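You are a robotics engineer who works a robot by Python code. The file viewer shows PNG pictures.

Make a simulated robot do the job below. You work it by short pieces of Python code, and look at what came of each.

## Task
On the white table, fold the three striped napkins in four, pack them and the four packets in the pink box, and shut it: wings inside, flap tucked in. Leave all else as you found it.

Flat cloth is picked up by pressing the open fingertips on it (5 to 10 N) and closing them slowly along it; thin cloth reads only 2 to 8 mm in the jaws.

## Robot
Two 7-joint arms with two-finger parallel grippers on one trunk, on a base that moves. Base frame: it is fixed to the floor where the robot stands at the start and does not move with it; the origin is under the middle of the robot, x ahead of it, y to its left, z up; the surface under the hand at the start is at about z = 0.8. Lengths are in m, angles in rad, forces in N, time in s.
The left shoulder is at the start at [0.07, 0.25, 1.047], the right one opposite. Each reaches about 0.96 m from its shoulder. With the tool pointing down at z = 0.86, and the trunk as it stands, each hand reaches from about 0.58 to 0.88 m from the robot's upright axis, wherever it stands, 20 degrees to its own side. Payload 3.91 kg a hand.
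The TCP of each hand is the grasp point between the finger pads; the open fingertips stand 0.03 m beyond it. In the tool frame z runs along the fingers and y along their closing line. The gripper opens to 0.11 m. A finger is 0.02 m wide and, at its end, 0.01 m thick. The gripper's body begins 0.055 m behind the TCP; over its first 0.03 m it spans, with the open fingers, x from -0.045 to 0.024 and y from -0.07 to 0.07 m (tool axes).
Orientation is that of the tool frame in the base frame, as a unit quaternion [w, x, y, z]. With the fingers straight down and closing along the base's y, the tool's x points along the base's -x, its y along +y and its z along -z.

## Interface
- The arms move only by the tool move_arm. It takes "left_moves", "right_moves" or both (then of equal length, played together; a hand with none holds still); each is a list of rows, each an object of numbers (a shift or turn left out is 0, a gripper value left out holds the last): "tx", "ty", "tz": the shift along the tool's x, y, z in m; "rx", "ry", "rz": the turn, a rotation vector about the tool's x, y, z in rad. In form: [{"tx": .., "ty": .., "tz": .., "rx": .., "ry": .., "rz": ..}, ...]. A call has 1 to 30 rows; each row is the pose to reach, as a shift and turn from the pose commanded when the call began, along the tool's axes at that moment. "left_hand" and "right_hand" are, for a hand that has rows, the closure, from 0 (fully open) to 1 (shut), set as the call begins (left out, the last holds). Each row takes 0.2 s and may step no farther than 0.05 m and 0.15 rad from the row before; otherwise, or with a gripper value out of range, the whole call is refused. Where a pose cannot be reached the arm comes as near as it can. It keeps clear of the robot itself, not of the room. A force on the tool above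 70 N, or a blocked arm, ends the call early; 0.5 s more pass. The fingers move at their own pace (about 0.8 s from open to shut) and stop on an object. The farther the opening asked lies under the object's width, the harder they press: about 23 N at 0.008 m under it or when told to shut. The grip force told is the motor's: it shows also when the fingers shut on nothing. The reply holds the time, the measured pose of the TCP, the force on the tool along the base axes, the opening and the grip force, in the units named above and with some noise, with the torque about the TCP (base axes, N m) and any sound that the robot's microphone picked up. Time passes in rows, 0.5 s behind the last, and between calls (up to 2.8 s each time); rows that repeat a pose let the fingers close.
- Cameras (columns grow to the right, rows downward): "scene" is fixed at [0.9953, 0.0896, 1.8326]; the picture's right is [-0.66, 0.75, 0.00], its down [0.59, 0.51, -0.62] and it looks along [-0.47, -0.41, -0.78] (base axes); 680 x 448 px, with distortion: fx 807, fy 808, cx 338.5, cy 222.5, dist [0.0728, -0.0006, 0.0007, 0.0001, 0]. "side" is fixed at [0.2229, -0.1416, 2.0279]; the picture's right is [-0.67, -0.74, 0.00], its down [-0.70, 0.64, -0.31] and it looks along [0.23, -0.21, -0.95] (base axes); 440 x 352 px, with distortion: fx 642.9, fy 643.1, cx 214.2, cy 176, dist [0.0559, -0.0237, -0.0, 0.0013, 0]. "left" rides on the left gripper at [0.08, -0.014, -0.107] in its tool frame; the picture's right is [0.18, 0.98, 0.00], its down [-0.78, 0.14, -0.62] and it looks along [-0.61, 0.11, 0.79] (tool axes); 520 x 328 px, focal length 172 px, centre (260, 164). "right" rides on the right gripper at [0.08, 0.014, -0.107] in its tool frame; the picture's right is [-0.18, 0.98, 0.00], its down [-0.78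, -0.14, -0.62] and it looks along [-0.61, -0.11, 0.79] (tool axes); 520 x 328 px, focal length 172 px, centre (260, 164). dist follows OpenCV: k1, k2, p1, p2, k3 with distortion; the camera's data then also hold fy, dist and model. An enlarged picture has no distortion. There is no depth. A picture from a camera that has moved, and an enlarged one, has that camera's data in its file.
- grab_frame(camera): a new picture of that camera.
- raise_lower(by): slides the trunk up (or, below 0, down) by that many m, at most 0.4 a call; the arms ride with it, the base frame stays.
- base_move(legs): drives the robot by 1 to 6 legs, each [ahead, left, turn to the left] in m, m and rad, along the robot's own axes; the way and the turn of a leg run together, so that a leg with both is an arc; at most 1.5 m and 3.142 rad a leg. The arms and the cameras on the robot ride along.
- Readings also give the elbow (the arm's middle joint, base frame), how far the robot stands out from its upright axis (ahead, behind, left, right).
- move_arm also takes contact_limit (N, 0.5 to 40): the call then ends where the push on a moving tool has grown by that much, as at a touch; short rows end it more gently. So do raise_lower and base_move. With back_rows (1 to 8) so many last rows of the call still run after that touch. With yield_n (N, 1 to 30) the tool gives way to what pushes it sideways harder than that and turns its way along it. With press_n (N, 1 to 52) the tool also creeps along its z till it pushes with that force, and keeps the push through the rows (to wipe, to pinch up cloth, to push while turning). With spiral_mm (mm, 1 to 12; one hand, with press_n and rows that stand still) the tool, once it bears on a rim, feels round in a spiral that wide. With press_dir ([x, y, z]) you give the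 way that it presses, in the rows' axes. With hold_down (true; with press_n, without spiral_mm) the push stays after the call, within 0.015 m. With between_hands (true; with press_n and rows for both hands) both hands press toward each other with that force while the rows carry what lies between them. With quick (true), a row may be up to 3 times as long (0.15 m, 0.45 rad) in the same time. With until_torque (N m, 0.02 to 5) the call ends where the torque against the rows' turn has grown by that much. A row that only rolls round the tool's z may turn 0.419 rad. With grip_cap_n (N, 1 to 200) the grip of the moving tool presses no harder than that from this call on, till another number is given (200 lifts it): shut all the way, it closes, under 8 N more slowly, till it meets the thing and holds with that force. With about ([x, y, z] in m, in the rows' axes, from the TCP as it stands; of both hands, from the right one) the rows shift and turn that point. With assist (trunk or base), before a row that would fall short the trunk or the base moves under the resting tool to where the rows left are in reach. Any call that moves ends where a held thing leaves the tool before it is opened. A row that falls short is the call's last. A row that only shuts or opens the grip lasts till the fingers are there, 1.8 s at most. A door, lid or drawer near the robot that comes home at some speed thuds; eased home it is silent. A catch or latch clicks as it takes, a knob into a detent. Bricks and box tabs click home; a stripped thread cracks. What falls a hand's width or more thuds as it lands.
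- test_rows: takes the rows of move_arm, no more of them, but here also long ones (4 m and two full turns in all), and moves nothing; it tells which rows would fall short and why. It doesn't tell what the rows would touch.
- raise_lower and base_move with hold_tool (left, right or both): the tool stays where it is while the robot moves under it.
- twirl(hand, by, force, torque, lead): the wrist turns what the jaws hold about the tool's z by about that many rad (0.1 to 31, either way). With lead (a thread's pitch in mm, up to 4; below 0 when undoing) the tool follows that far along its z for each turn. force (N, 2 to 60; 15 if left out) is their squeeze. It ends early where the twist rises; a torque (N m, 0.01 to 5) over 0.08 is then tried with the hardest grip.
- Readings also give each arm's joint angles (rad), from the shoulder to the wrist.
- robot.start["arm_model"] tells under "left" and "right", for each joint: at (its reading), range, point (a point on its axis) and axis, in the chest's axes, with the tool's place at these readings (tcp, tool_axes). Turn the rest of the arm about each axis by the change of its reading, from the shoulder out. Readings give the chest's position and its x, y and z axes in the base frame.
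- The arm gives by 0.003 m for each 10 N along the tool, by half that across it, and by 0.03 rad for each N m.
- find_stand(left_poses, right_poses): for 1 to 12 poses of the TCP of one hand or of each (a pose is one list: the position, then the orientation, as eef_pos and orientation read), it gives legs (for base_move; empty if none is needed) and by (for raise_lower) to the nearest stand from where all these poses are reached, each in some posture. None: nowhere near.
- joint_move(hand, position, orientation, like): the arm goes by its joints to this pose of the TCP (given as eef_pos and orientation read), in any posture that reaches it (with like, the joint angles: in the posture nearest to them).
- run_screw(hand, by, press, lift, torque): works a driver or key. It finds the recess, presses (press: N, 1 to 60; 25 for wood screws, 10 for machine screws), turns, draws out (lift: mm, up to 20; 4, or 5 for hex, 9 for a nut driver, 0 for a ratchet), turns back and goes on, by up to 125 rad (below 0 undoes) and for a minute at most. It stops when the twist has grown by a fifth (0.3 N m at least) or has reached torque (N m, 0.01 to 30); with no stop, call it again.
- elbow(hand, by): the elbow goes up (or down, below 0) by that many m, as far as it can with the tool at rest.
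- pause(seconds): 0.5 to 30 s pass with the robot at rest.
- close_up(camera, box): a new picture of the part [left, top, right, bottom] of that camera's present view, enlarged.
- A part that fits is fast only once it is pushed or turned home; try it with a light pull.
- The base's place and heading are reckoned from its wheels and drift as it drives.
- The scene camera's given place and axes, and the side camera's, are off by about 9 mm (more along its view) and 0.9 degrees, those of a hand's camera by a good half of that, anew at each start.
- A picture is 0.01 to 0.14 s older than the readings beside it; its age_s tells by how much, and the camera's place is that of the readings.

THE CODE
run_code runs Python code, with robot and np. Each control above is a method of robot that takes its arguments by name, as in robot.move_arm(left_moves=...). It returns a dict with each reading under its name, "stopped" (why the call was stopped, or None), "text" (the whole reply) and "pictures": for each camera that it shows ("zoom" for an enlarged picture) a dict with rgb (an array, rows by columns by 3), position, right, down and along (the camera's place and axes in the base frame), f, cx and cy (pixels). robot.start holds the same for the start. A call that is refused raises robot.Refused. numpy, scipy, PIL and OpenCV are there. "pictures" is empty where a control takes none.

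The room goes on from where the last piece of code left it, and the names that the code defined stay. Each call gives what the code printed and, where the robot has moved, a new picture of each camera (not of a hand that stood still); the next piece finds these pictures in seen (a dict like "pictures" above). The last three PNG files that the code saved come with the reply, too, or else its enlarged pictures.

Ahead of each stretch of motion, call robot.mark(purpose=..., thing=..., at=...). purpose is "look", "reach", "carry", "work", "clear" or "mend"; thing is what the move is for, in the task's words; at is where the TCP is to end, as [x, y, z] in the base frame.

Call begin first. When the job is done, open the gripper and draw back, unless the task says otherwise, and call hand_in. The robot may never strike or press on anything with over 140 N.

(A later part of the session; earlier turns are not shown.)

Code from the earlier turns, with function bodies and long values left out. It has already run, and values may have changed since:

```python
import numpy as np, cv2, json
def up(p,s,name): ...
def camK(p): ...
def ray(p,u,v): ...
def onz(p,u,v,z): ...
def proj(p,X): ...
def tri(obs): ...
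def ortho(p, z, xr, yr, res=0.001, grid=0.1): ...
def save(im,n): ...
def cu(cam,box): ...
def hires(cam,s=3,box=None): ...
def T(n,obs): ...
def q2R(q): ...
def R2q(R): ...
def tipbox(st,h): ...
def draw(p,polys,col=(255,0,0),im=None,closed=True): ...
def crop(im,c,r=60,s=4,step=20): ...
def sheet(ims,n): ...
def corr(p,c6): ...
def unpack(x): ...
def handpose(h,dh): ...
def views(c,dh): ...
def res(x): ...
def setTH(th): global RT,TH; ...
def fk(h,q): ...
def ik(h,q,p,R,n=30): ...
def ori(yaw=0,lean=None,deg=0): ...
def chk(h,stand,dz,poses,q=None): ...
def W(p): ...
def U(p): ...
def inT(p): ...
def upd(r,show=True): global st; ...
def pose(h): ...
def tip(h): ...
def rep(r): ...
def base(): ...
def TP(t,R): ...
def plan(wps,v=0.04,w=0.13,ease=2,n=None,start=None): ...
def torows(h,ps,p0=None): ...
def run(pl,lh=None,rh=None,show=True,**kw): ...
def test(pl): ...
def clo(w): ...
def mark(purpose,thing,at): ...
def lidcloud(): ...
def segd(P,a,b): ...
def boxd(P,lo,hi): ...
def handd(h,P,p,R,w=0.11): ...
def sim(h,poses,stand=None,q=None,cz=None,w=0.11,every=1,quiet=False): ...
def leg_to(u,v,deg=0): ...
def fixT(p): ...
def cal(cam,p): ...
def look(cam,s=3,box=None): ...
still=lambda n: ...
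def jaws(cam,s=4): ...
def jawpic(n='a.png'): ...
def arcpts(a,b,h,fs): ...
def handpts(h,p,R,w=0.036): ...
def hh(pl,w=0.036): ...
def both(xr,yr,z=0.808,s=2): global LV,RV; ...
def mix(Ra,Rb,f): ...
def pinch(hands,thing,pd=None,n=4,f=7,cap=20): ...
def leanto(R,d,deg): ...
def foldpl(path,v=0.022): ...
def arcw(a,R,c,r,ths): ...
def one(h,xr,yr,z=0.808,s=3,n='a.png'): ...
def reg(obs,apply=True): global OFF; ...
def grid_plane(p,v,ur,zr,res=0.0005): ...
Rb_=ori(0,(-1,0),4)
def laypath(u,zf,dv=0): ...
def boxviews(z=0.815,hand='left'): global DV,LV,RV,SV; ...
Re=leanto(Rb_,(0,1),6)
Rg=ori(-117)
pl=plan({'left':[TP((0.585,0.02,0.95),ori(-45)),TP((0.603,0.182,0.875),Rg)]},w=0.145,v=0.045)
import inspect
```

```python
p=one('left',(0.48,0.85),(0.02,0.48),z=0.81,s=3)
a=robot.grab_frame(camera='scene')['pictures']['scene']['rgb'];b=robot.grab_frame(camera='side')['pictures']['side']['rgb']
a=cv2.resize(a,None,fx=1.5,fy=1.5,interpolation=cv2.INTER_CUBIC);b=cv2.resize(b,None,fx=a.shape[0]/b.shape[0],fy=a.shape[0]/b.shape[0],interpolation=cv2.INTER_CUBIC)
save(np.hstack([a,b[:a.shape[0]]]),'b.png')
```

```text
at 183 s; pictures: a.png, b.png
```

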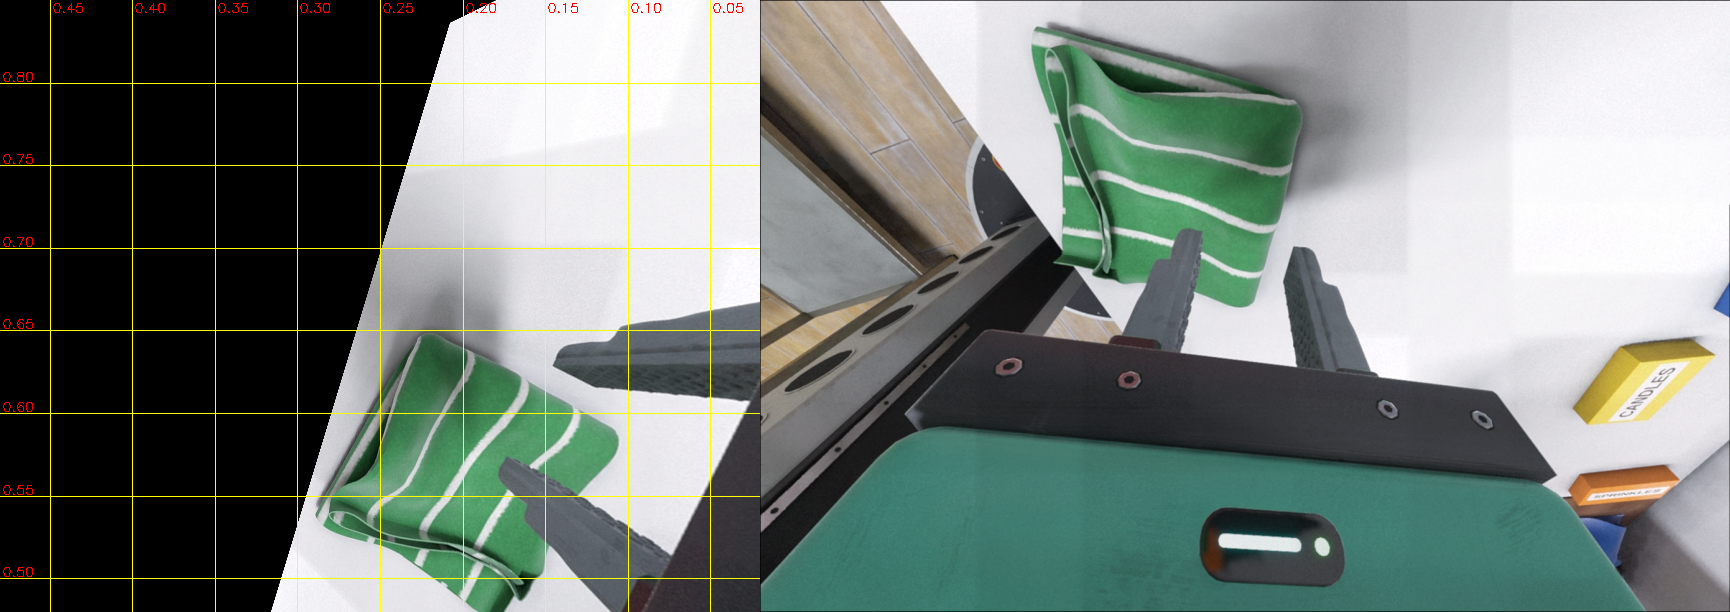

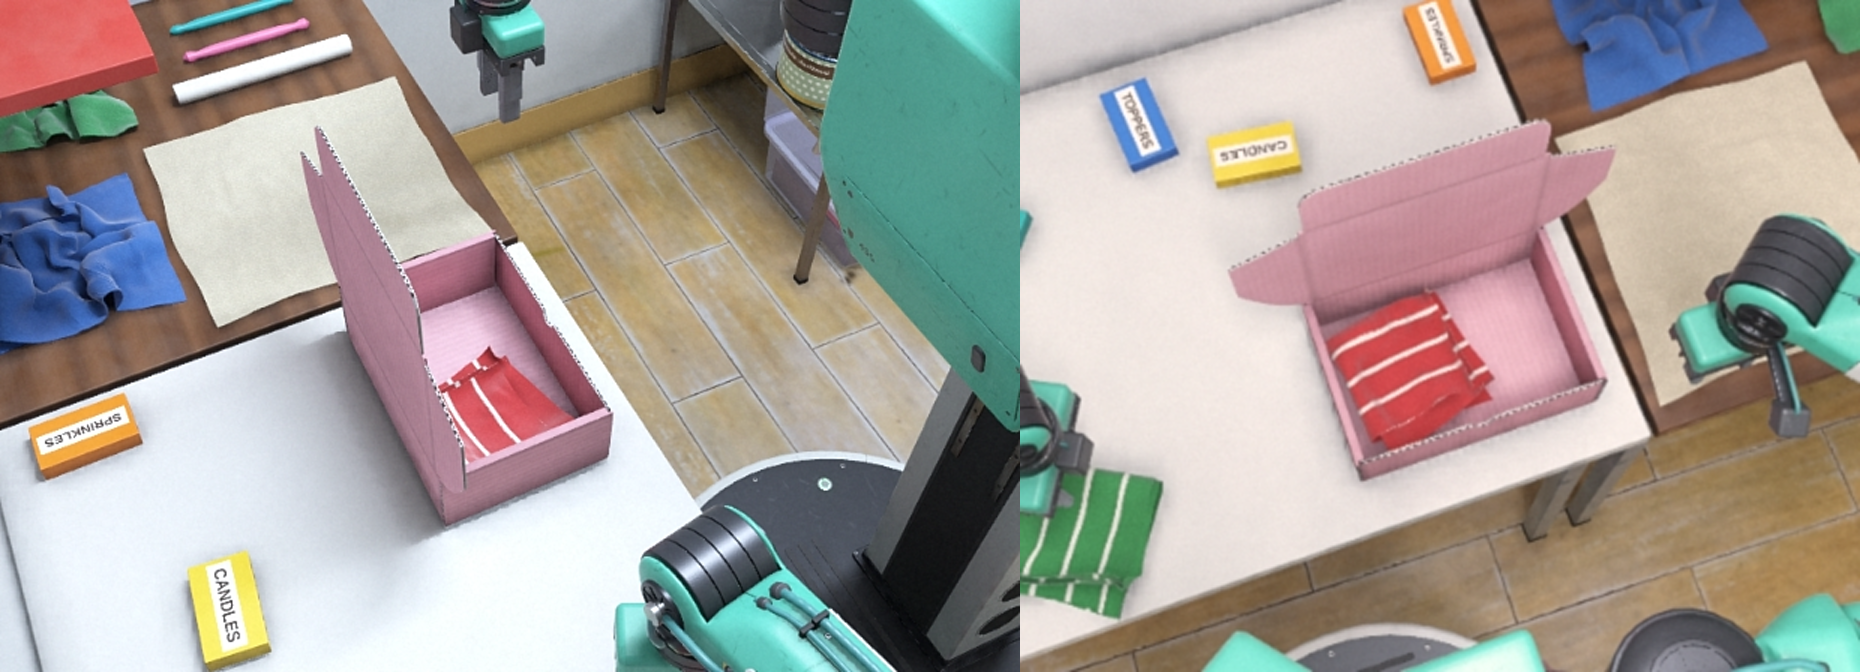

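```python
Rg=leanto(ori(-117),(0.888,-0.459),2.5)
mark('reach','green striped napkin',(0.603,0.178,0.84))
run(plan({'left':[TP((0.603,0.178,0.811),Rg)]},v=0.03))
r=pinch(['left'],'green striped napkin',f=8)
print(tip('left'))
p=one('left',(0.48,0.75),(0.05,0.35),z=0.81,s=3)
```

```text
t=184.7 stopped: None [] {"left joints allow a turn about the tool's z of": [2.269, -3.665]}
  L tip [0.6022 0.1775 0.8113] z [-0.04  0.02 -1.  ] F [-0.3  0.5  0.2] w 0.0396 g 0.1 elb [0.53 0.53 1.11] q [ 1.38  0.74 -1.76  2.1   1.31 -1.39 -0.64]
  R tip [ 0.4688 -0.4077  0.9795] z [-0.  0. -1.] F [ 0.1  0.  -0.5] w 0.0364 g 0.1 elb [ 0.16 -0.62  1.19] q [ 1.44  1.75 -1.37  2.43  1.65 -1.61  0.68]
t=185.7 stopped: None [] {'left_mean force': [0.2, 0.38, 1.58], 'right_mean force': [0.03, 0.0, -0.48], "left joints allow a turn about the tool's z of": [2.443, -3.84]}
  L tip [0.6025 0.1776 0.8038] z [-0.03  0.02 -1.  ] F [0.9 1.1 7.2] w 0.0396 g 0.0 elb [0.53 0.53 1.11] q [ 1.36  0.74 -1.77  2.09  1.3  -1.38 -0.64]
  R tip [ 0.4686 -0.408   0.9794] z [-0.  0. -1.] F [ 0.2  0.1 -0.5] w 0.0364 g 0.1 elb [ 0.16 -0.62  1.19] q [ 1.44  1.75 -1.37  2.43  1.65 -1.61  0.68]
t=187.9 stopped: None [] {'left_mean force': [0.04, -0.31, 8.07], 'right_mean force': [0.1, 0.05, -0.43], "left joints allow a turn about the tool's z of": [2.443, -3.84]}
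  L tip [0.6033 0.1774 0.8043] z [-0.03  0.02 -1.  ] F [ 0.8 -1.6  8.9] w 0.0076 g 18.5 elb [0.53 0.53 1.11] q [ 1.36  0.74 -1.77  2.09  1.29 -1.38 -0.64]
  R tip [ 0.4687 -0.4082  0.9792] z [-0.  0. -1.] F [-0.1  0.2 -0.7] w 0.0364 g 0.0 elb [ 0.16 -0.62  1.19] q [ 1.44  1.75 -1.37  2.42  1.65 -1.61  0.68]
[0.6033 0.1774 0.8043]
at 188 s; pictures: scene, left, side, a.png
```

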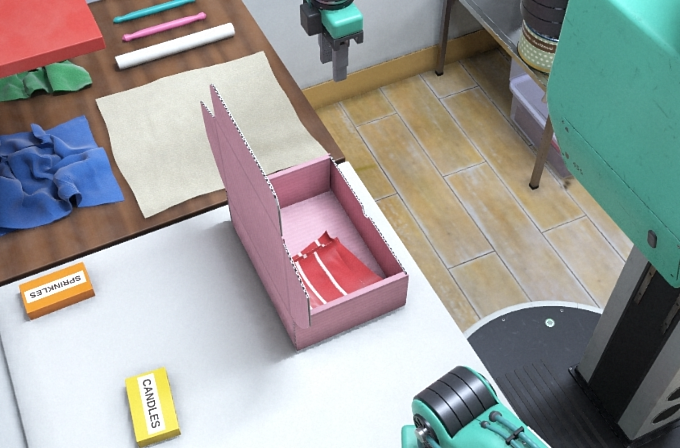

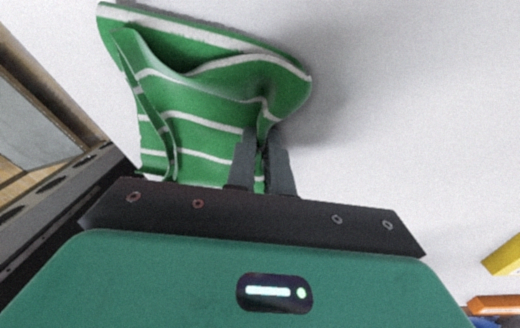

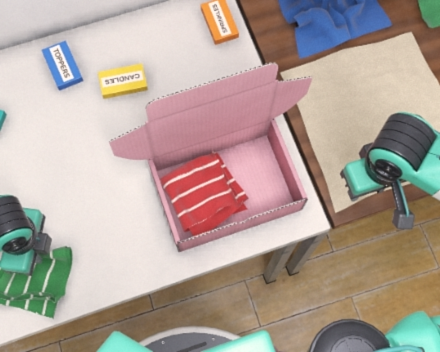

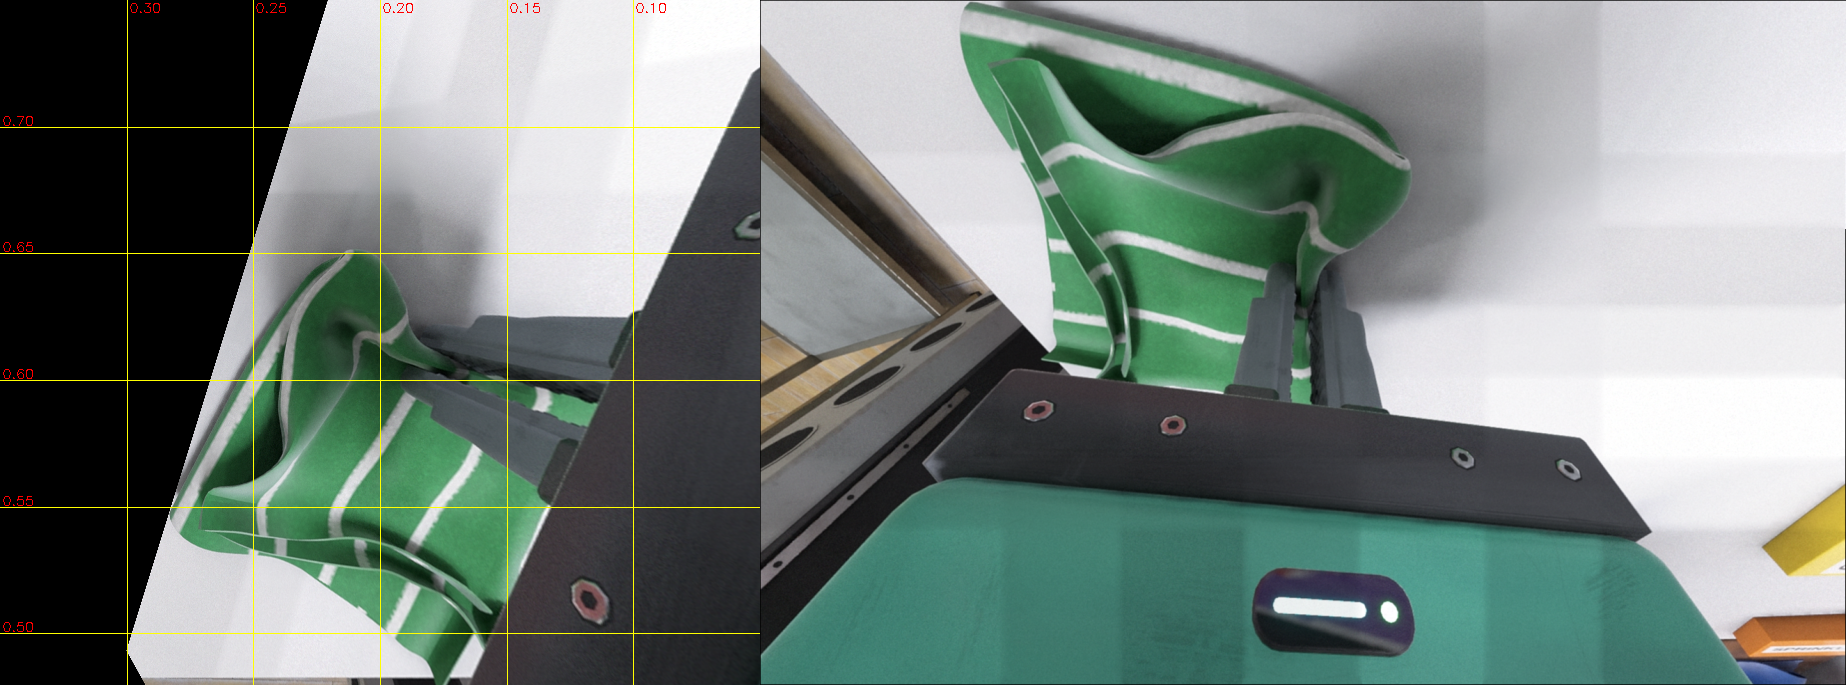

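```python
Rb6=ori(-5,(-1,0),4)
wp=[TP((0.596,0.181,0.84),Rg),TP((0.570,0.194,0.90),ori(-117)),TP((0.548,0.198,0.955),ori(-112)),TP((0.56,0.13,1.015),ori(-65)),TP((0.598,-0.02,1.035),Rb6)]
pl=plan({'left':wp},v=0.035,w=0.12)
print(len(pl['left'])); sim('left',pl['left'],w=0.01,every=3); print(test(pl))
```

```text
23
l [0.602 0.178 0.815] err 0.000 arm 0.166 hand 0.147 [ 1.38  0.73 -1.76  2.1   1.32 -1.4  -0.62] elb [0.54 0.53 1.11]
l [0.571 0.194 0.897] err 0.000 arm 0.218 hand 0.175 [ 1.5   0.82 -1.68  2.28  1.43 -1.48 -0.56] elb [0.52 0.56 1.15]
l [0.548 0.195 0.971] err 0.000 arm 0.264 hand 0.195 [ 1.62  0.84 -1.58  2.36  1.62 -1.57 -0.29] elb [0.51 0.56 1.19]
l [0.553 0.167 1.   ] err 0.000 arm 0.261 hand 0.192 [ 1.68  0.75 -1.54  2.31  1.7  -1.59  0.1 ] elb [0.54 0.54 1.21]
l [0.56  0.129 1.015] err 0.000 arm 0.237 hand 0.172 [ 1.72  0.64 -1.54  2.25  1.74 -1.59  0.5 ] elb [0.56 0.5  1.22]
l [0.57  0.088 1.025] err 0.000 arm 0.210 hand 0.153 [ 1.75  0.52 -1.55  2.18  1.74 -1.57  0.89] elb [0.58 0.46 1.24]
l [0.583 0.038 1.032] err 0.000 arm 0.178 hand 0.115 [ 1.78  0.38 -1.57  2.07  1.73 -1.55  1.27] elb [0.6  0.41 1.25]
l [ 0.596 -0.013  1.035] err 0.000 arm 0.149 hand 0.076 [ 1.8   0.25 -1.59  1.95  1.73 -1.54  1.58] elb [0.61 0.36 1.27]
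l [ 0.598 -0.02   1.035] err 0.000 arm 0.146 hand 0.070 [ 1.8   0.23 -1.59  1.93  1.73 -1.54  1.62] elb [0.61 0.35 1.27]
23 rows; every row is in reach
None
at 188 s; pictures: scene, side
```

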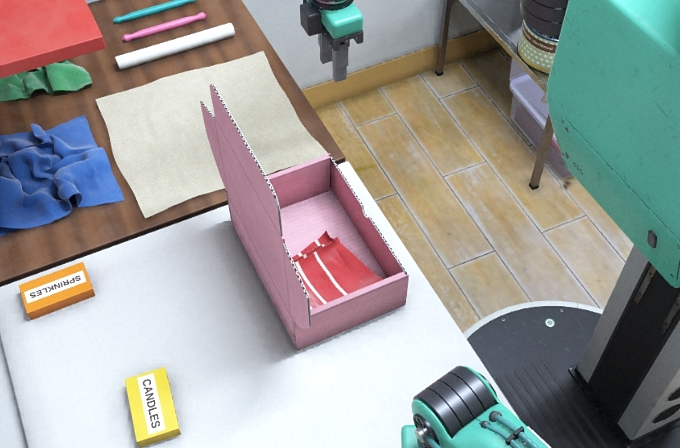

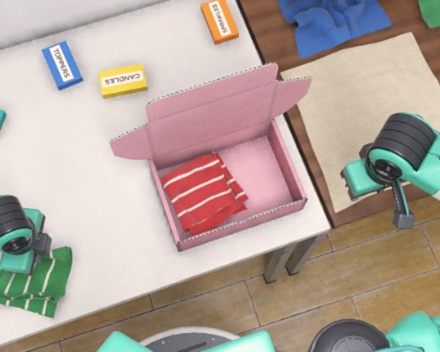

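```python
mark('carry','green striped napkin',(0.598,-0.02,1.065))
run(pl)
LV=look('left',2);SV=look('scene',3,[230,150,560,448]);DV=look('side',4,[40,90,260,300]);RV=look('right',2)
save(np.vstack([LV['rgb'],RV['rgb']]),'a.png')
a=SV['rgb'];b=DV['rgb'];hgt=min(a.shape[0],b.shape[0]); save(np.hstack([a[-hgt:],b[:hgt]]),'b.png')
```

```text
t=192.8 stopped: None [] {"left joints allow a turn about the tool's z of": [4.538, -1.396]}
  L tip [ 0.5976 -0.0201  1.0311] z [ 0.06  0.   -1.  ] F [-0.3  0.5  0.1] w 0.004 g 22.9 elb [0.61 0.35 1.26] q [ 1.8   0.26 -1.58  1.95  1.73 -1.54  1.62]
  R tip [ 0.469  -0.408   0.9792] z [-0.  0. -1.] F [-0.7 -0.1 -0.6] w 0.0364 g 0.1 elb [ 0.16 -0.62  1.19] q [ 1.44  1.74 -1.36  2.43  1.65 -1.61  0.68]
at 193 s; pictures: scene, left, side, a.png, b.png
```

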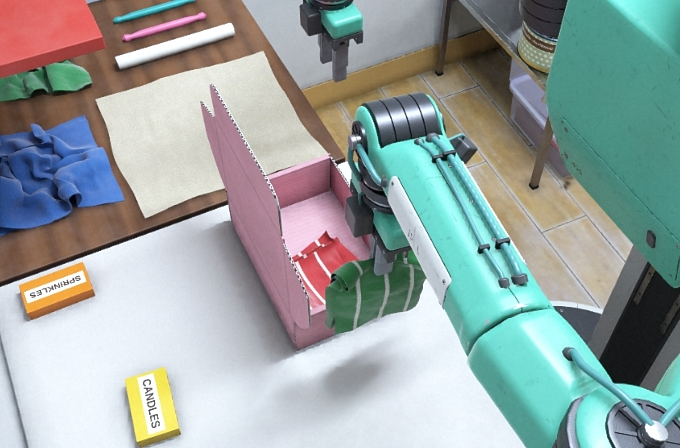

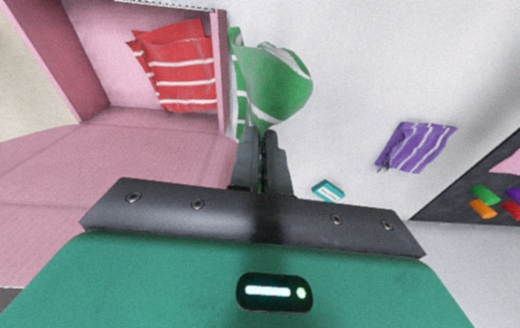

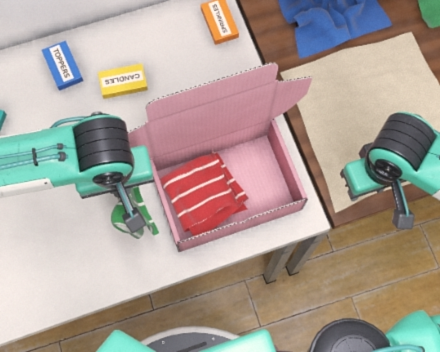

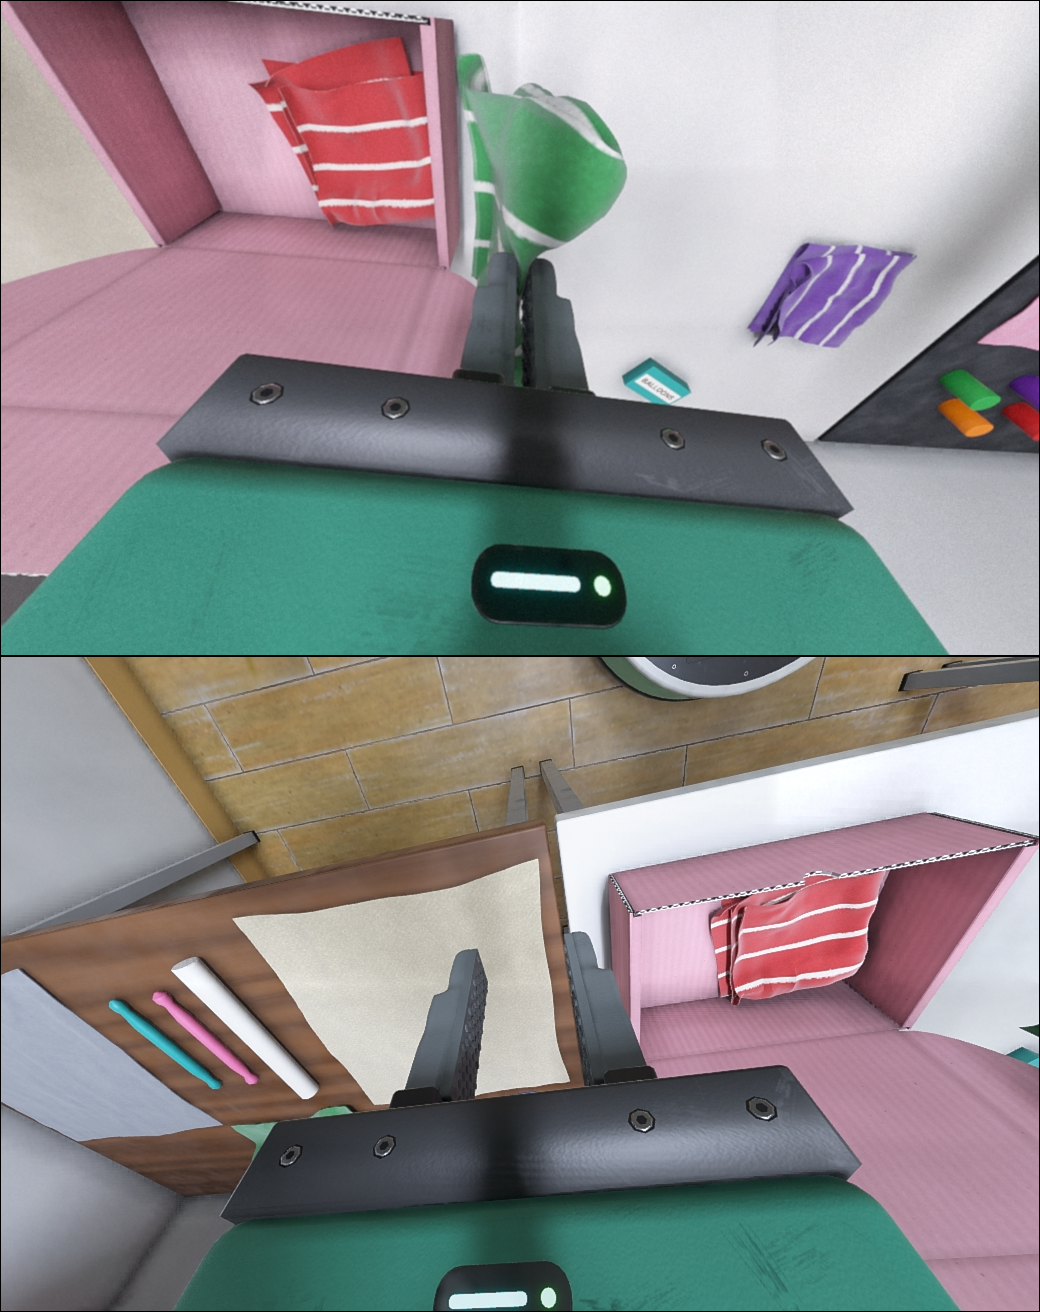

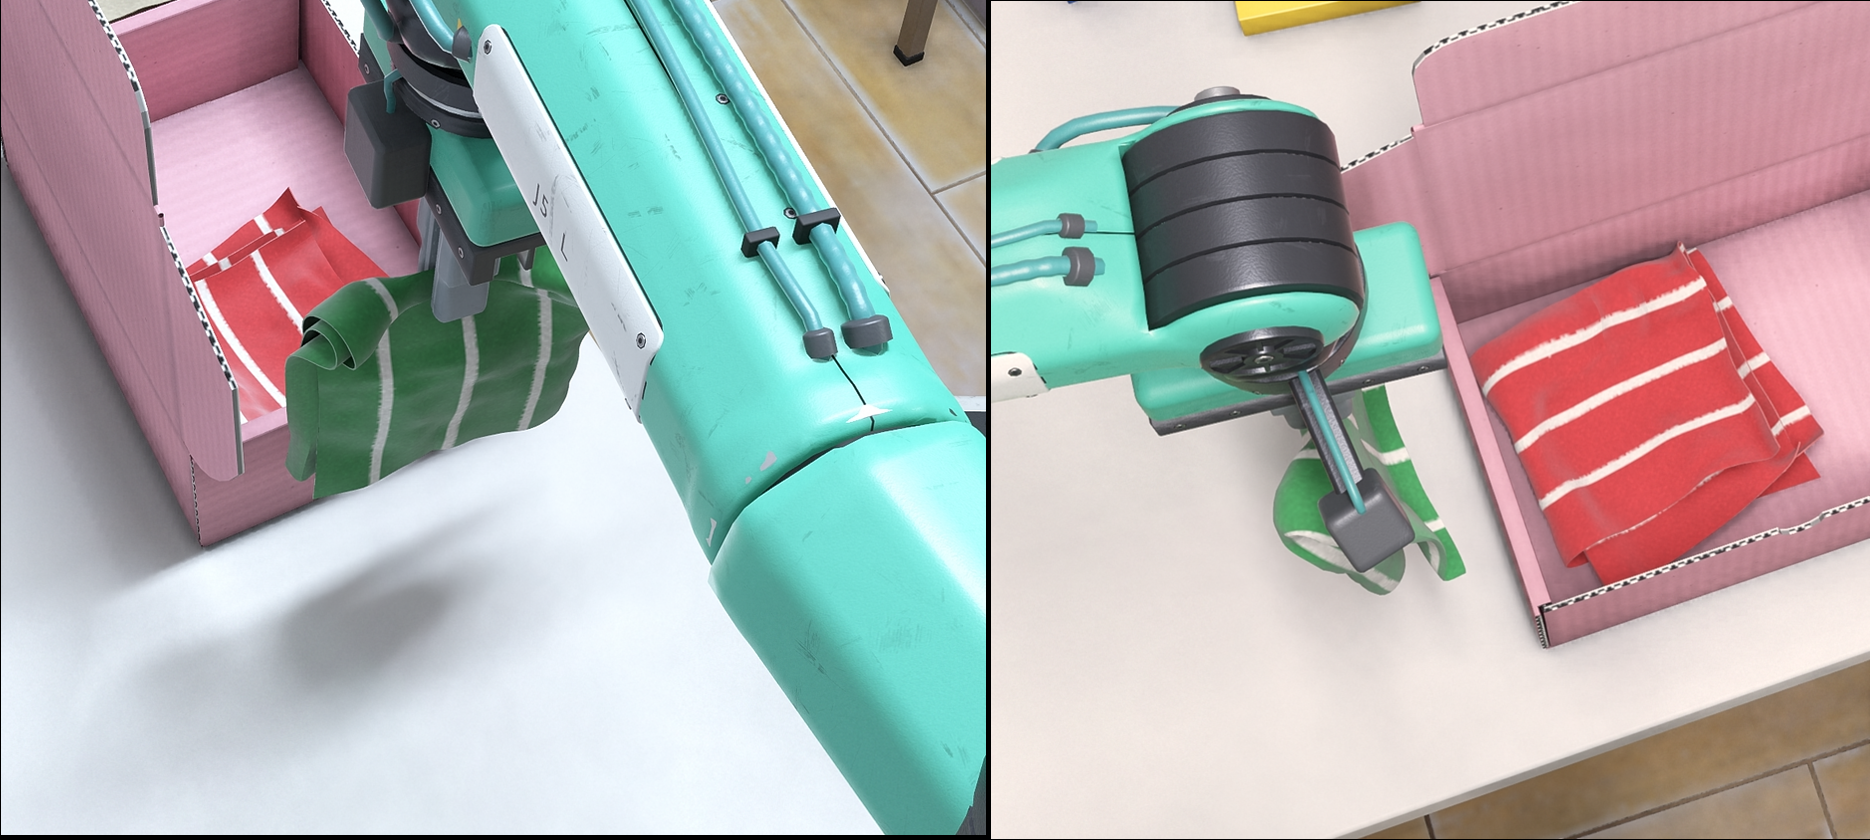

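```python
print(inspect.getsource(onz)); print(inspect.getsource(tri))
def ray(p,u,v):
    a=onz(p,u,v,0.0); b=onz(p,u,v,0.5); d=(np.array(a)-b); return np.array(b),d/np.linalg.norm(d)
def onv(p,u,v,vv):
    o,d=ray(p,u,v); return o+d*(vv-o[1])/d[1]
def onu(p,u,v,uu):
    o,d=ray(p,u,v); return o+d*(uu-o[0])/d[0]
print(SV['rgb'].shape,DV['rgb'].shape,hgt)
dy=SV['rgb'].shape[0]-hgt
for n,(u,v),vv in [('far bottom',(315,497),-0.02),('near bottom',(550,425),-0.015),('far top',(303,322),-0.02),('near mid',(588,330),-0.015),('far hem',(287,470),-0.035),('tip',(460,320),-0.012)]:
    print(n,onv(SV,u,v+dy,vv).round(3))
dx=SV['rgb'].shape[1]
for n,(u,v),z in [('hem near',(1455,580),0.92),('near',(1385,595),0.95),('near top',(1275,520),1.02)]:
    print(n,np.round(onz(DV,u-dx,v,z),3))
for n,(u,v),z in [('hem near',(468,55),0.92),('near',(540,85),0.95)]:
    print(n,np.round(onz(LV,u,v,z),3))
```

```text
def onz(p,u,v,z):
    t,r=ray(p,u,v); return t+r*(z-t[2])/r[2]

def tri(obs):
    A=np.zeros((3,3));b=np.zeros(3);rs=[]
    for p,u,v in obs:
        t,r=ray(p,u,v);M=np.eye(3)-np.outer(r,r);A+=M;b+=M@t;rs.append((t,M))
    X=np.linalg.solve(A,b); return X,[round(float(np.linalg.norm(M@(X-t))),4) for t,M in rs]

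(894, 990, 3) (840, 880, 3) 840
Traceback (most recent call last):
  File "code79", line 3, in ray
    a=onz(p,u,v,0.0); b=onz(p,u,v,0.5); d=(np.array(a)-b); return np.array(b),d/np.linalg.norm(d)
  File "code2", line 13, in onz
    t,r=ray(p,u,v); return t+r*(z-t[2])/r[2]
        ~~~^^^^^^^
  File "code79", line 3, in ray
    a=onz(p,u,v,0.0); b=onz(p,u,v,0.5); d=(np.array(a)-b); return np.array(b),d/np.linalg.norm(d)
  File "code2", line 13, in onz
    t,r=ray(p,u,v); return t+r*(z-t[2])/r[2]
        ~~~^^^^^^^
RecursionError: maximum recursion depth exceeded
at 193 s; pictures: none, as the robot has not moved
```

```python
import linecache
def ray(p,u,v):
    K,d,R,t=camK(p)
    x=cv2.undistortPoints(np.array([[[u,v]]],float),K,d)[0,0]
    r=R.T@np.array([x[0],x[1],1.]); return t,r/np.linalg.norm(r)
dy=SV['rgb'].shape[0]-hgt
for n,(u,v),vv in [('far bottom',(315,497),-0.02),('near bottom',(550,425),-0.015),('far top',(303,322),-0.02),('near mid',(588,330),-0.015),('far hem',(287,470),-0.035),('tip',(460,320),-0.012)]:
    print(n,onv(SV,u,v+dy,vv).round(3))
dx=SV['rgb'].shape[1]
for n,(u,v),z in [('hem near',(1455,580),0.92),('near',(1385,595),0.95),('near top',(1275,520),1.02)]:
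    print(n,np.round(onz(DV,u-dx,v,z),3))
for n,(u,v),z in [('hem near',(468,55),0.92),('near',(540,85),0.95)]:
    print(n,np.round(onz(LV,u,v,z),3))
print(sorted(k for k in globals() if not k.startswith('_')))
```

```text
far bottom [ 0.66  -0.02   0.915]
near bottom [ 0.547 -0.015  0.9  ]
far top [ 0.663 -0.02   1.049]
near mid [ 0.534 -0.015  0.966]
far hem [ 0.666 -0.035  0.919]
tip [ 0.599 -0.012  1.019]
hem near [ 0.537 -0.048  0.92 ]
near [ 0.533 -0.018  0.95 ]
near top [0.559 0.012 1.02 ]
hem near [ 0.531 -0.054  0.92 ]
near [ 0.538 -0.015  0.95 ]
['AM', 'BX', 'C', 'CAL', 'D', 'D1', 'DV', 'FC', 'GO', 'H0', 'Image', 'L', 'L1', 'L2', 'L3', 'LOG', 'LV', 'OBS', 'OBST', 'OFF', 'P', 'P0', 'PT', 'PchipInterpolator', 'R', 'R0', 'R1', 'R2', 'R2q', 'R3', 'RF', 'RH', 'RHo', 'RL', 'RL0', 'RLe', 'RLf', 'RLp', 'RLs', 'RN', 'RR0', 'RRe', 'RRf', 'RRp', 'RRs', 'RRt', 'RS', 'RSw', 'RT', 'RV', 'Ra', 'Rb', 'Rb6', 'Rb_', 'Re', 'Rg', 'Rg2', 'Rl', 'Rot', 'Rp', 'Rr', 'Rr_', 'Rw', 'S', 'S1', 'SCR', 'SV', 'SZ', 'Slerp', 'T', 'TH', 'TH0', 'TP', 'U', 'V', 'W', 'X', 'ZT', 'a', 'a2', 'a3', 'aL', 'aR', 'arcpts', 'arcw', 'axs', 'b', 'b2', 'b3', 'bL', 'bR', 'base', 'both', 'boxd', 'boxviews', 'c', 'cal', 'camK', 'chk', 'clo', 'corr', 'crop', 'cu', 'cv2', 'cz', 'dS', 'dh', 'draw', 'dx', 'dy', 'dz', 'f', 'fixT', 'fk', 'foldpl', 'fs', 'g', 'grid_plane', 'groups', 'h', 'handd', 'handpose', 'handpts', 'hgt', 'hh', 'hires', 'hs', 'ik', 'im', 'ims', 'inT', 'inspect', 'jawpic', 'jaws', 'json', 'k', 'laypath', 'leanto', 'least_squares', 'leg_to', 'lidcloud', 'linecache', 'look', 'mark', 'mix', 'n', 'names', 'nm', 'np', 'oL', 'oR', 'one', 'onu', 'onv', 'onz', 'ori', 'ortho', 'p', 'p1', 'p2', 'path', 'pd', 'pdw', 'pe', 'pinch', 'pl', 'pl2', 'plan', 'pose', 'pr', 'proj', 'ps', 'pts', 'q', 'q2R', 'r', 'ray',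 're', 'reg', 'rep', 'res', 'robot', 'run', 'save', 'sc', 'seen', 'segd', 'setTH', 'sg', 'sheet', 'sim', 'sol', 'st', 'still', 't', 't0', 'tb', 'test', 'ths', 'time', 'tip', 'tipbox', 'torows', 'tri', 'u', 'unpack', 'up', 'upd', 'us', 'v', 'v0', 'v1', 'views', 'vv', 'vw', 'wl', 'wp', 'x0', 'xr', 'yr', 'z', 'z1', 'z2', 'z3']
at 193 s; pictures: none, as the robot has not moved
```

```python
Rb5=ori(-3,(-1,0),4); u=0.609; zf=0.008
wp=[TP((u-0.003,-0.10,1.04),Rb5),TP((u,-0.225,1.025),Rb5),TP((u,-0.266,0.965+zf),Rb5),TP((u,-0.256,0.926+zf),Rb5),TP((u,-0.225,0.904+zf),Rb5),TP((u,-0.192,0.882+zf),Rb5),TP((u,-0.166,0.858+zf),leanto(Rb5,(0,1),4)),TP((u,-0.152,0.834+zf),leanto(Rb5,(0,1),6))]
pl=plan({'left':wp},v=0.026)
print(len(pl['left'])); sim('left',pl['left'],w=0.01,every=3); test(pl)
print(hh({'left':pl['left'],'right':[pose('right')]*len(pl['left'])}).min())
# hand vs rim
rim=np.array([(uu,vv,0.881) for uu in np.linspace(0.518,0.692,30) for vv in (-0.335,-0.325,-0.089,-0.079)]+[(0.52,vv,0.881) for vv in np.linspace(-0.335,-0.079,40)])
print([round(handd('left',rim,p,R,0.01).min(),3) for p,R in pl['left'][-5:]])
```

```text
20
l [ 0.599 -0.028  1.033] err 0.000 arm 0.140 hand 0.064 [ 1.79  0.21 -1.59  1.9   1.73 -1.54  1.62] elb [0.61 0.34 1.26]
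l [ 0.606 -0.096  1.04 ] err 0.000 arm 0.132 hand 0.049 [ 1.8   0.04 -1.58  1.73  1.73 -1.54  1.64] elb [0.62 0.27 1.27]
l [ 0.608 -0.172  1.035] err 0.000 arm 0.126 hand 0.044 [ 1.79 -0.15 -1.59  1.51  1.73 -1.54  1.62] elb [0.61 0.2  1.26]
l [ 0.609 -0.244  1.012] err 0.000 arm 0.108 hand 0.040 [ 1.76 -0.34 -1.62  1.27  1.71 -1.53  1.57] elb [0.59 0.13 1.25]
l [ 0.609 -0.26   0.943] err 0.000 arm 0.063 hand 0.039 [ 1.63 -0.38 -1.68  1.22  1.6  -1.47  1.57] elb [0.59 0.11 1.2 ]
l [ 0.609 -0.201  0.896] err 0.000 arm 0.048 hand 0.039 [ 1.61 -0.24 -1.77  1.43  1.57 -1.38  1.63] elb [0.61 0.16 1.19]
l [ 0.609 -0.156  0.85 ] err 0.000 arm 0.045 hand 0.039 [ 1.55 -0.09 -1.83  1.6   1.46 -1.23  1.69] elb [0.62 0.22 1.16]
l [ 0.609 -0.152  0.842] err 0.000 arm 0.046 hand 0.032 [ 1.54 -0.08 -1.84  1.61  1.44 -1.21  1.69] elb [0.62 0.23 1.16]
20 rows; every row is in reach
0.038
[np.float64(0.079), np.float64(0.072), np.float64(0.053), np.float64(0.04), np.float64(0.032)]
at 193 s; pictures: scene, side
```

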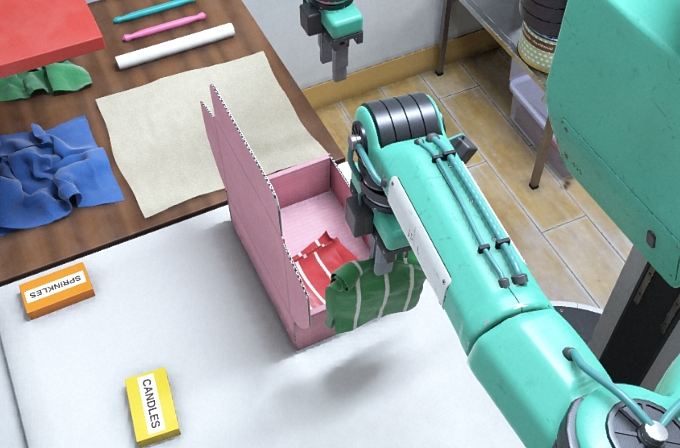

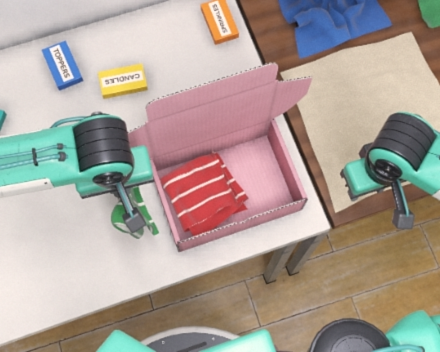

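```python
mark('carry','green striped napkin',(0.609,-0.152,0.872))
run(pl)
LV=look('left',2);RV=look('right',2)
save(np.hstack([ortho(p,0.825,(0.49,0.72),(-0.36,-0.05),0.0005,0.05) for p in(LV,RV)]),'a.png')
save(np.vstack([LV['rgb'],RV['rgb']]),'b.png')
```

```text
t=197.9 stopped: None [] {"left joints allow a turn about the tool's z of": [4.712, -1.745]}
  L tip [ 0.6096 -0.1516  0.8421] z [ 0.07 -0.1  -0.99] F [0.5 0.5 0.5] w 0.004 g 22.9 elb [0.62 0.23 1.17] q [ 1.56 -0.06 -1.85  1.64  1.45 -1.2   1.7 ]
  R tip [ 0.4688 -0.4084  0.9792] z [-0.  0. -1.] F [-0.   0.3 -0.5] w 0.0364 g 0.0 elb [ 0.16 -0.62  1.18] q [ 1.45  1.74 -1.36  2.43  1.65 -1.61  0.69]
at 198 s; pictures: scene, left, side, a.png, b.png
```

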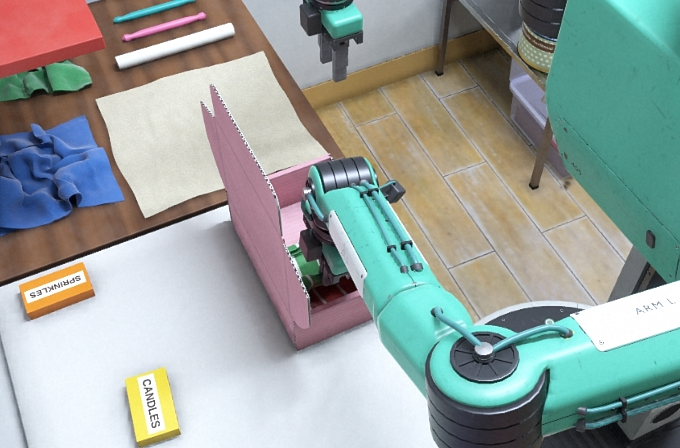

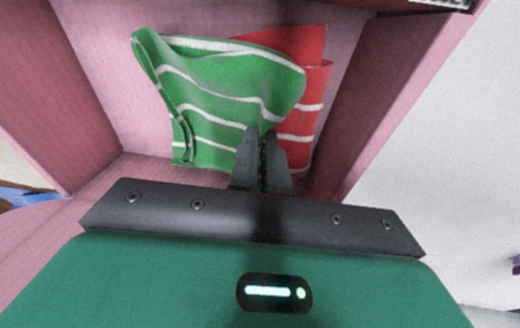

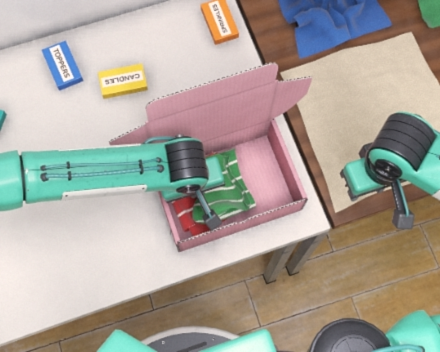

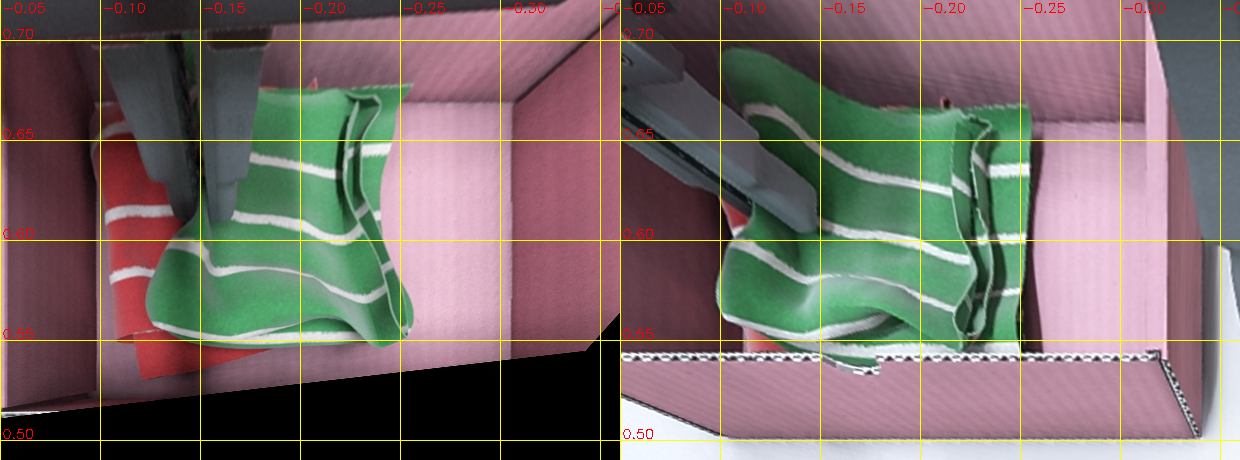

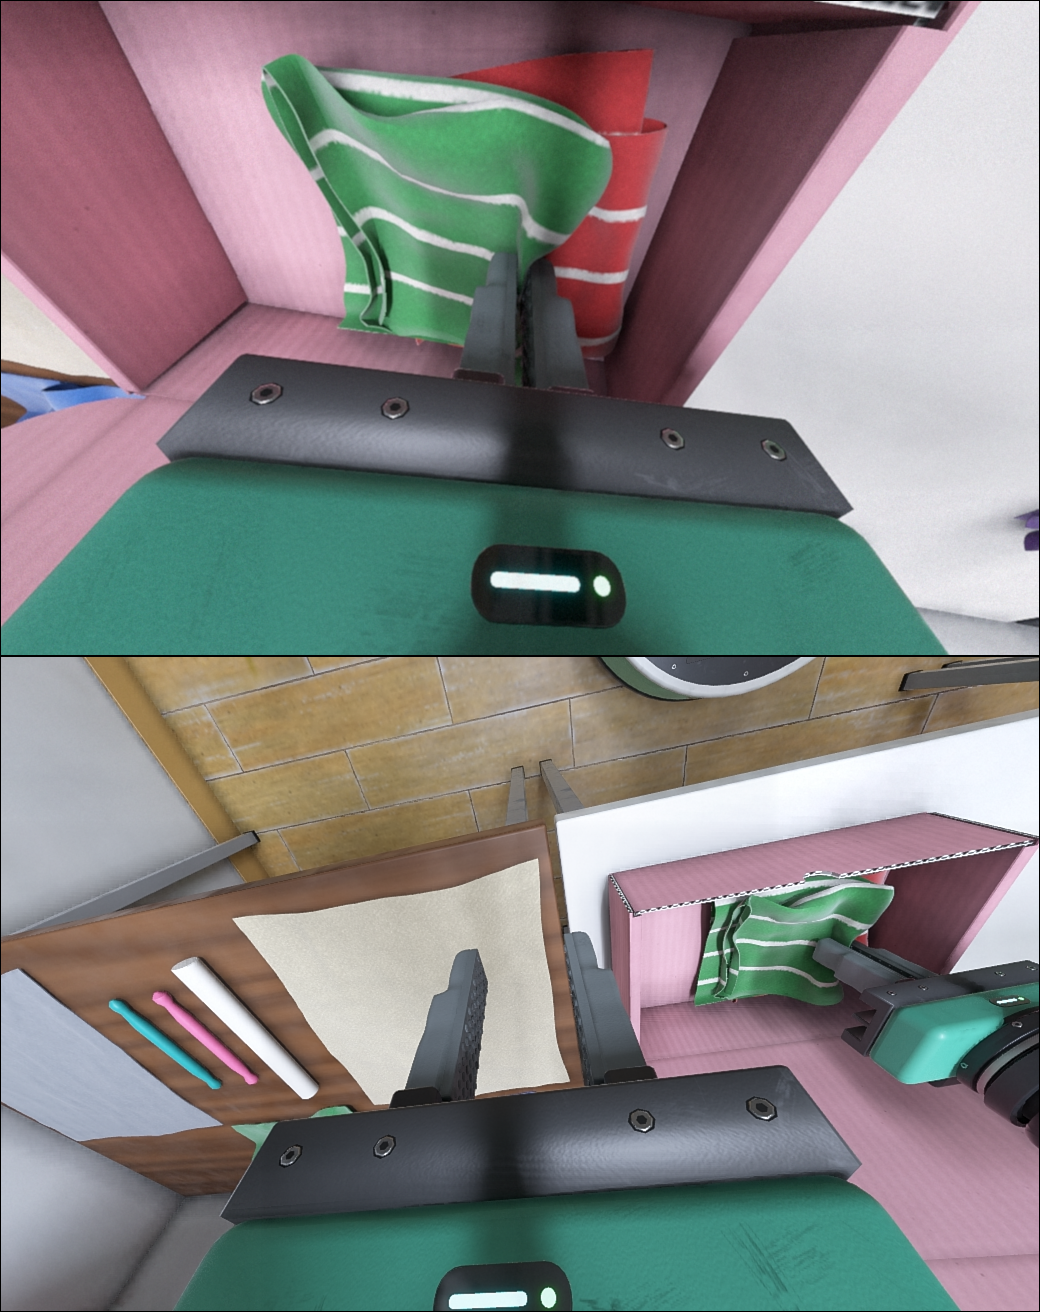

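```python
Rl_=leanto(Rb5,(0,1),6)
run(plan({'left':[TP((0.609,-0.145,0.829),Rl_)]},v=0.02,ease=1),show=False)
mark('clear','green striped napkin',(0.607,-0.14,0.95))
upd(robot.move_arm(left_moves=still(2),left_hand=float(clo(0.028)),grip_cap_n=200),False)
Rp_=leanto(ori(0),(0,1),2.5)
pl=plan({'left':[TP((0.607,-0.141,0.865),Rl_),TP((0.603,-0.125,0.925),Rb5),TP((0.598,-0.03,0.955),Rb5)]},v=0.04)
wp=[TP((0.607,-0.141,0.865),Rl_),TP((0.603,-0.125,0.925),Rb5),TP((0.598,-0.02,0.955),Rb5),TP((0.63,0.17,0.95),ori(0)),TP((0.72,0.39,0.90),Rp_),TP((0.728,0.415,0.875),Rp_)]
pl=plan({'left':wp},v=0.045)
print(len(pl['left'])); sim('left',pl['left'],w=0.04,every=3); test(pl)
print([round(handd('left',rim,p,R,0.04).min(),3) for p,R in pl['left'][:10]])
RV=look('right',2); save(RV['rgb'],'a.png')
```

```text
18
l [ 0.609 -0.144  0.843] err 0.000 arm 0.047 hand 0.025 [ 1.56 -0.06 -1.86  1.64  1.45 -1.2   1.7 ] elb [0.63 0.23 1.16]
l [ 0.601 -0.1    0.94 ] err 0.000 arm 0.069 hand 0.048 [ 1.72  0.01 -1.75  1.76  1.62 -1.38  1.69] elb [0.62 0.26 1.23]
l [0.601 0.027 0.955] err 0.000 arm 0.121 hand 0.060 [ 1.76  0.34 -1.77  2.03  1.63 -1.38  1.65] elb [0.61 0.39 1.24]
l [0.626 0.153 0.951] err 0.000 arm 0.194 hand 0.113 [ 1.77  0.67 -1.81  2.11  1.64 -1.4   1.42] elb [0.55 0.51 1.23]
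l [0.668 0.272 0.938] err 0.000 arm 0.283 hand 0.227 [ 1.76  0.94 -1.85  2.03  1.62 -1.39  1.09] elb [0.48 0.59 1.22]
l [0.718 0.385 0.903] err 0.000 arm 0.382 hand 0.341 [ 1.7   1.08 -1.88  1.82  1.62 -1.34  0.73] elb [0.44 0.62 1.2 ]
l [0.728 0.415 0.875] err 0.000 arm 0.408 hand 0.372 [ 1.66  1.1  -1.9   1.75  1.6  -1.3   0.65] elb [0.43 0.63 1.19]
18 rows; every row is in reach
[np.float64(0.015), np.float64(0.014), np.float64(0.031), np.float64(0.059), np.float64(0.07), np.float64(0.079), np.float64(0.102), np.float64(0.135), np.float64(0.171), np.float64(0.209)]
at 200 s; pictures: scene, left, side, a.png
```

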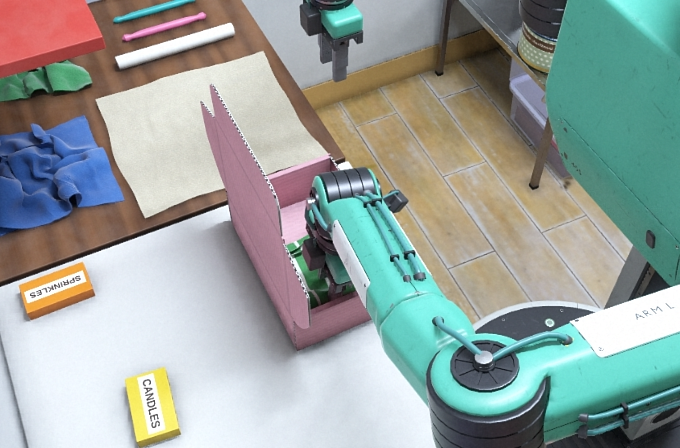

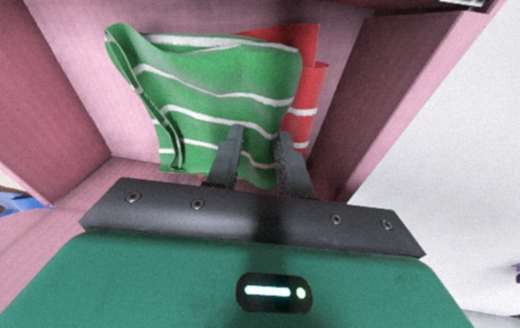

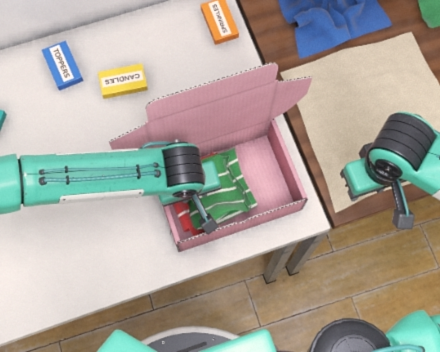

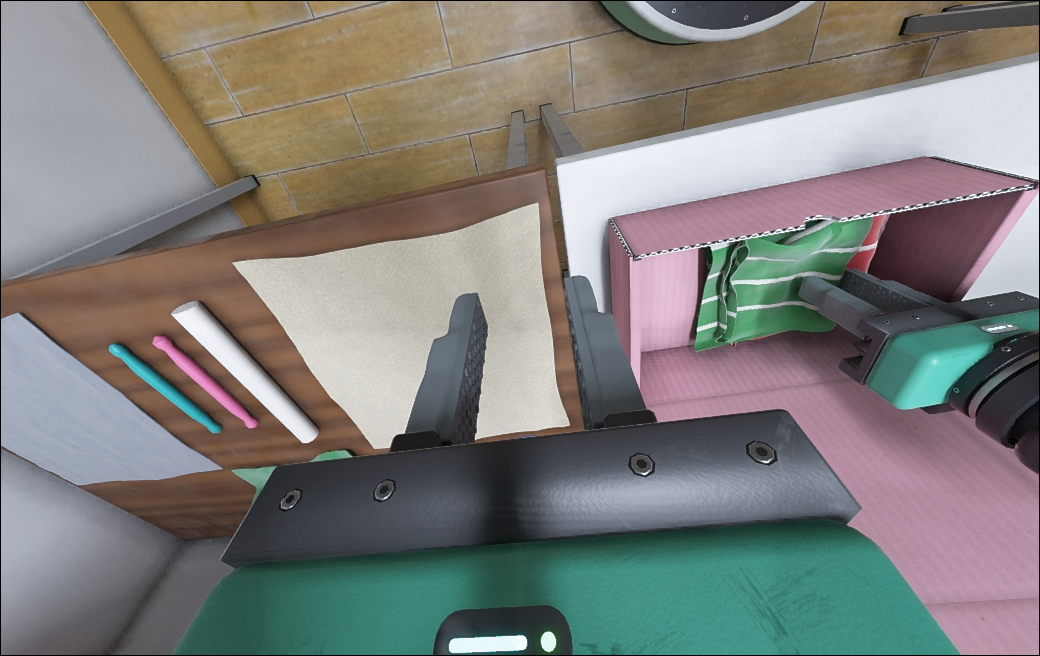

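```python
mark('reach','purple striped napkin',(0.728,0.415,0.905))
run(pl,lh=clo(0.04))
p=one('left',(0.60,0.90),(0.24,0.54),z=0.81,s=3)
DV=look('side',4,[130,90,320,260]);RV=look('right',3,[280,60,520,230]); hgt=min(DV['rgb'].shape[0],RV['rgb'].shape[0]); save(np.hstack([DV['rgb'][:hgt],RV['rgb'][:hgt]]),'b.png')
```

```text
t=203.7 stopped: None [] {"left joints allow a turn about the tool's z of": [3.491, -2.269]}
  L tip [0.726  0.416  0.8754] z [-0.   -0.04 -1.  ] F [0.  0.2 0.5] w 0.04 g 0.0 elb [0.42 0.62 1.19] q [ 1.67  1.12 -1.9   1.75  1.6  -1.3   0.63]
  R tip [ 0.469  -0.4072  0.9795] z [-0.  0. -1.] F [ 0.   0.  -0.3] w 0.0364 g 0.0 elb [ 0.16 -0.62  1.18] q [ 1.45  1.75 -1.36  2.42  1.65 -1.61  0.68]
at 204 s; pictures: scene, left, side, a.png, b.png
```

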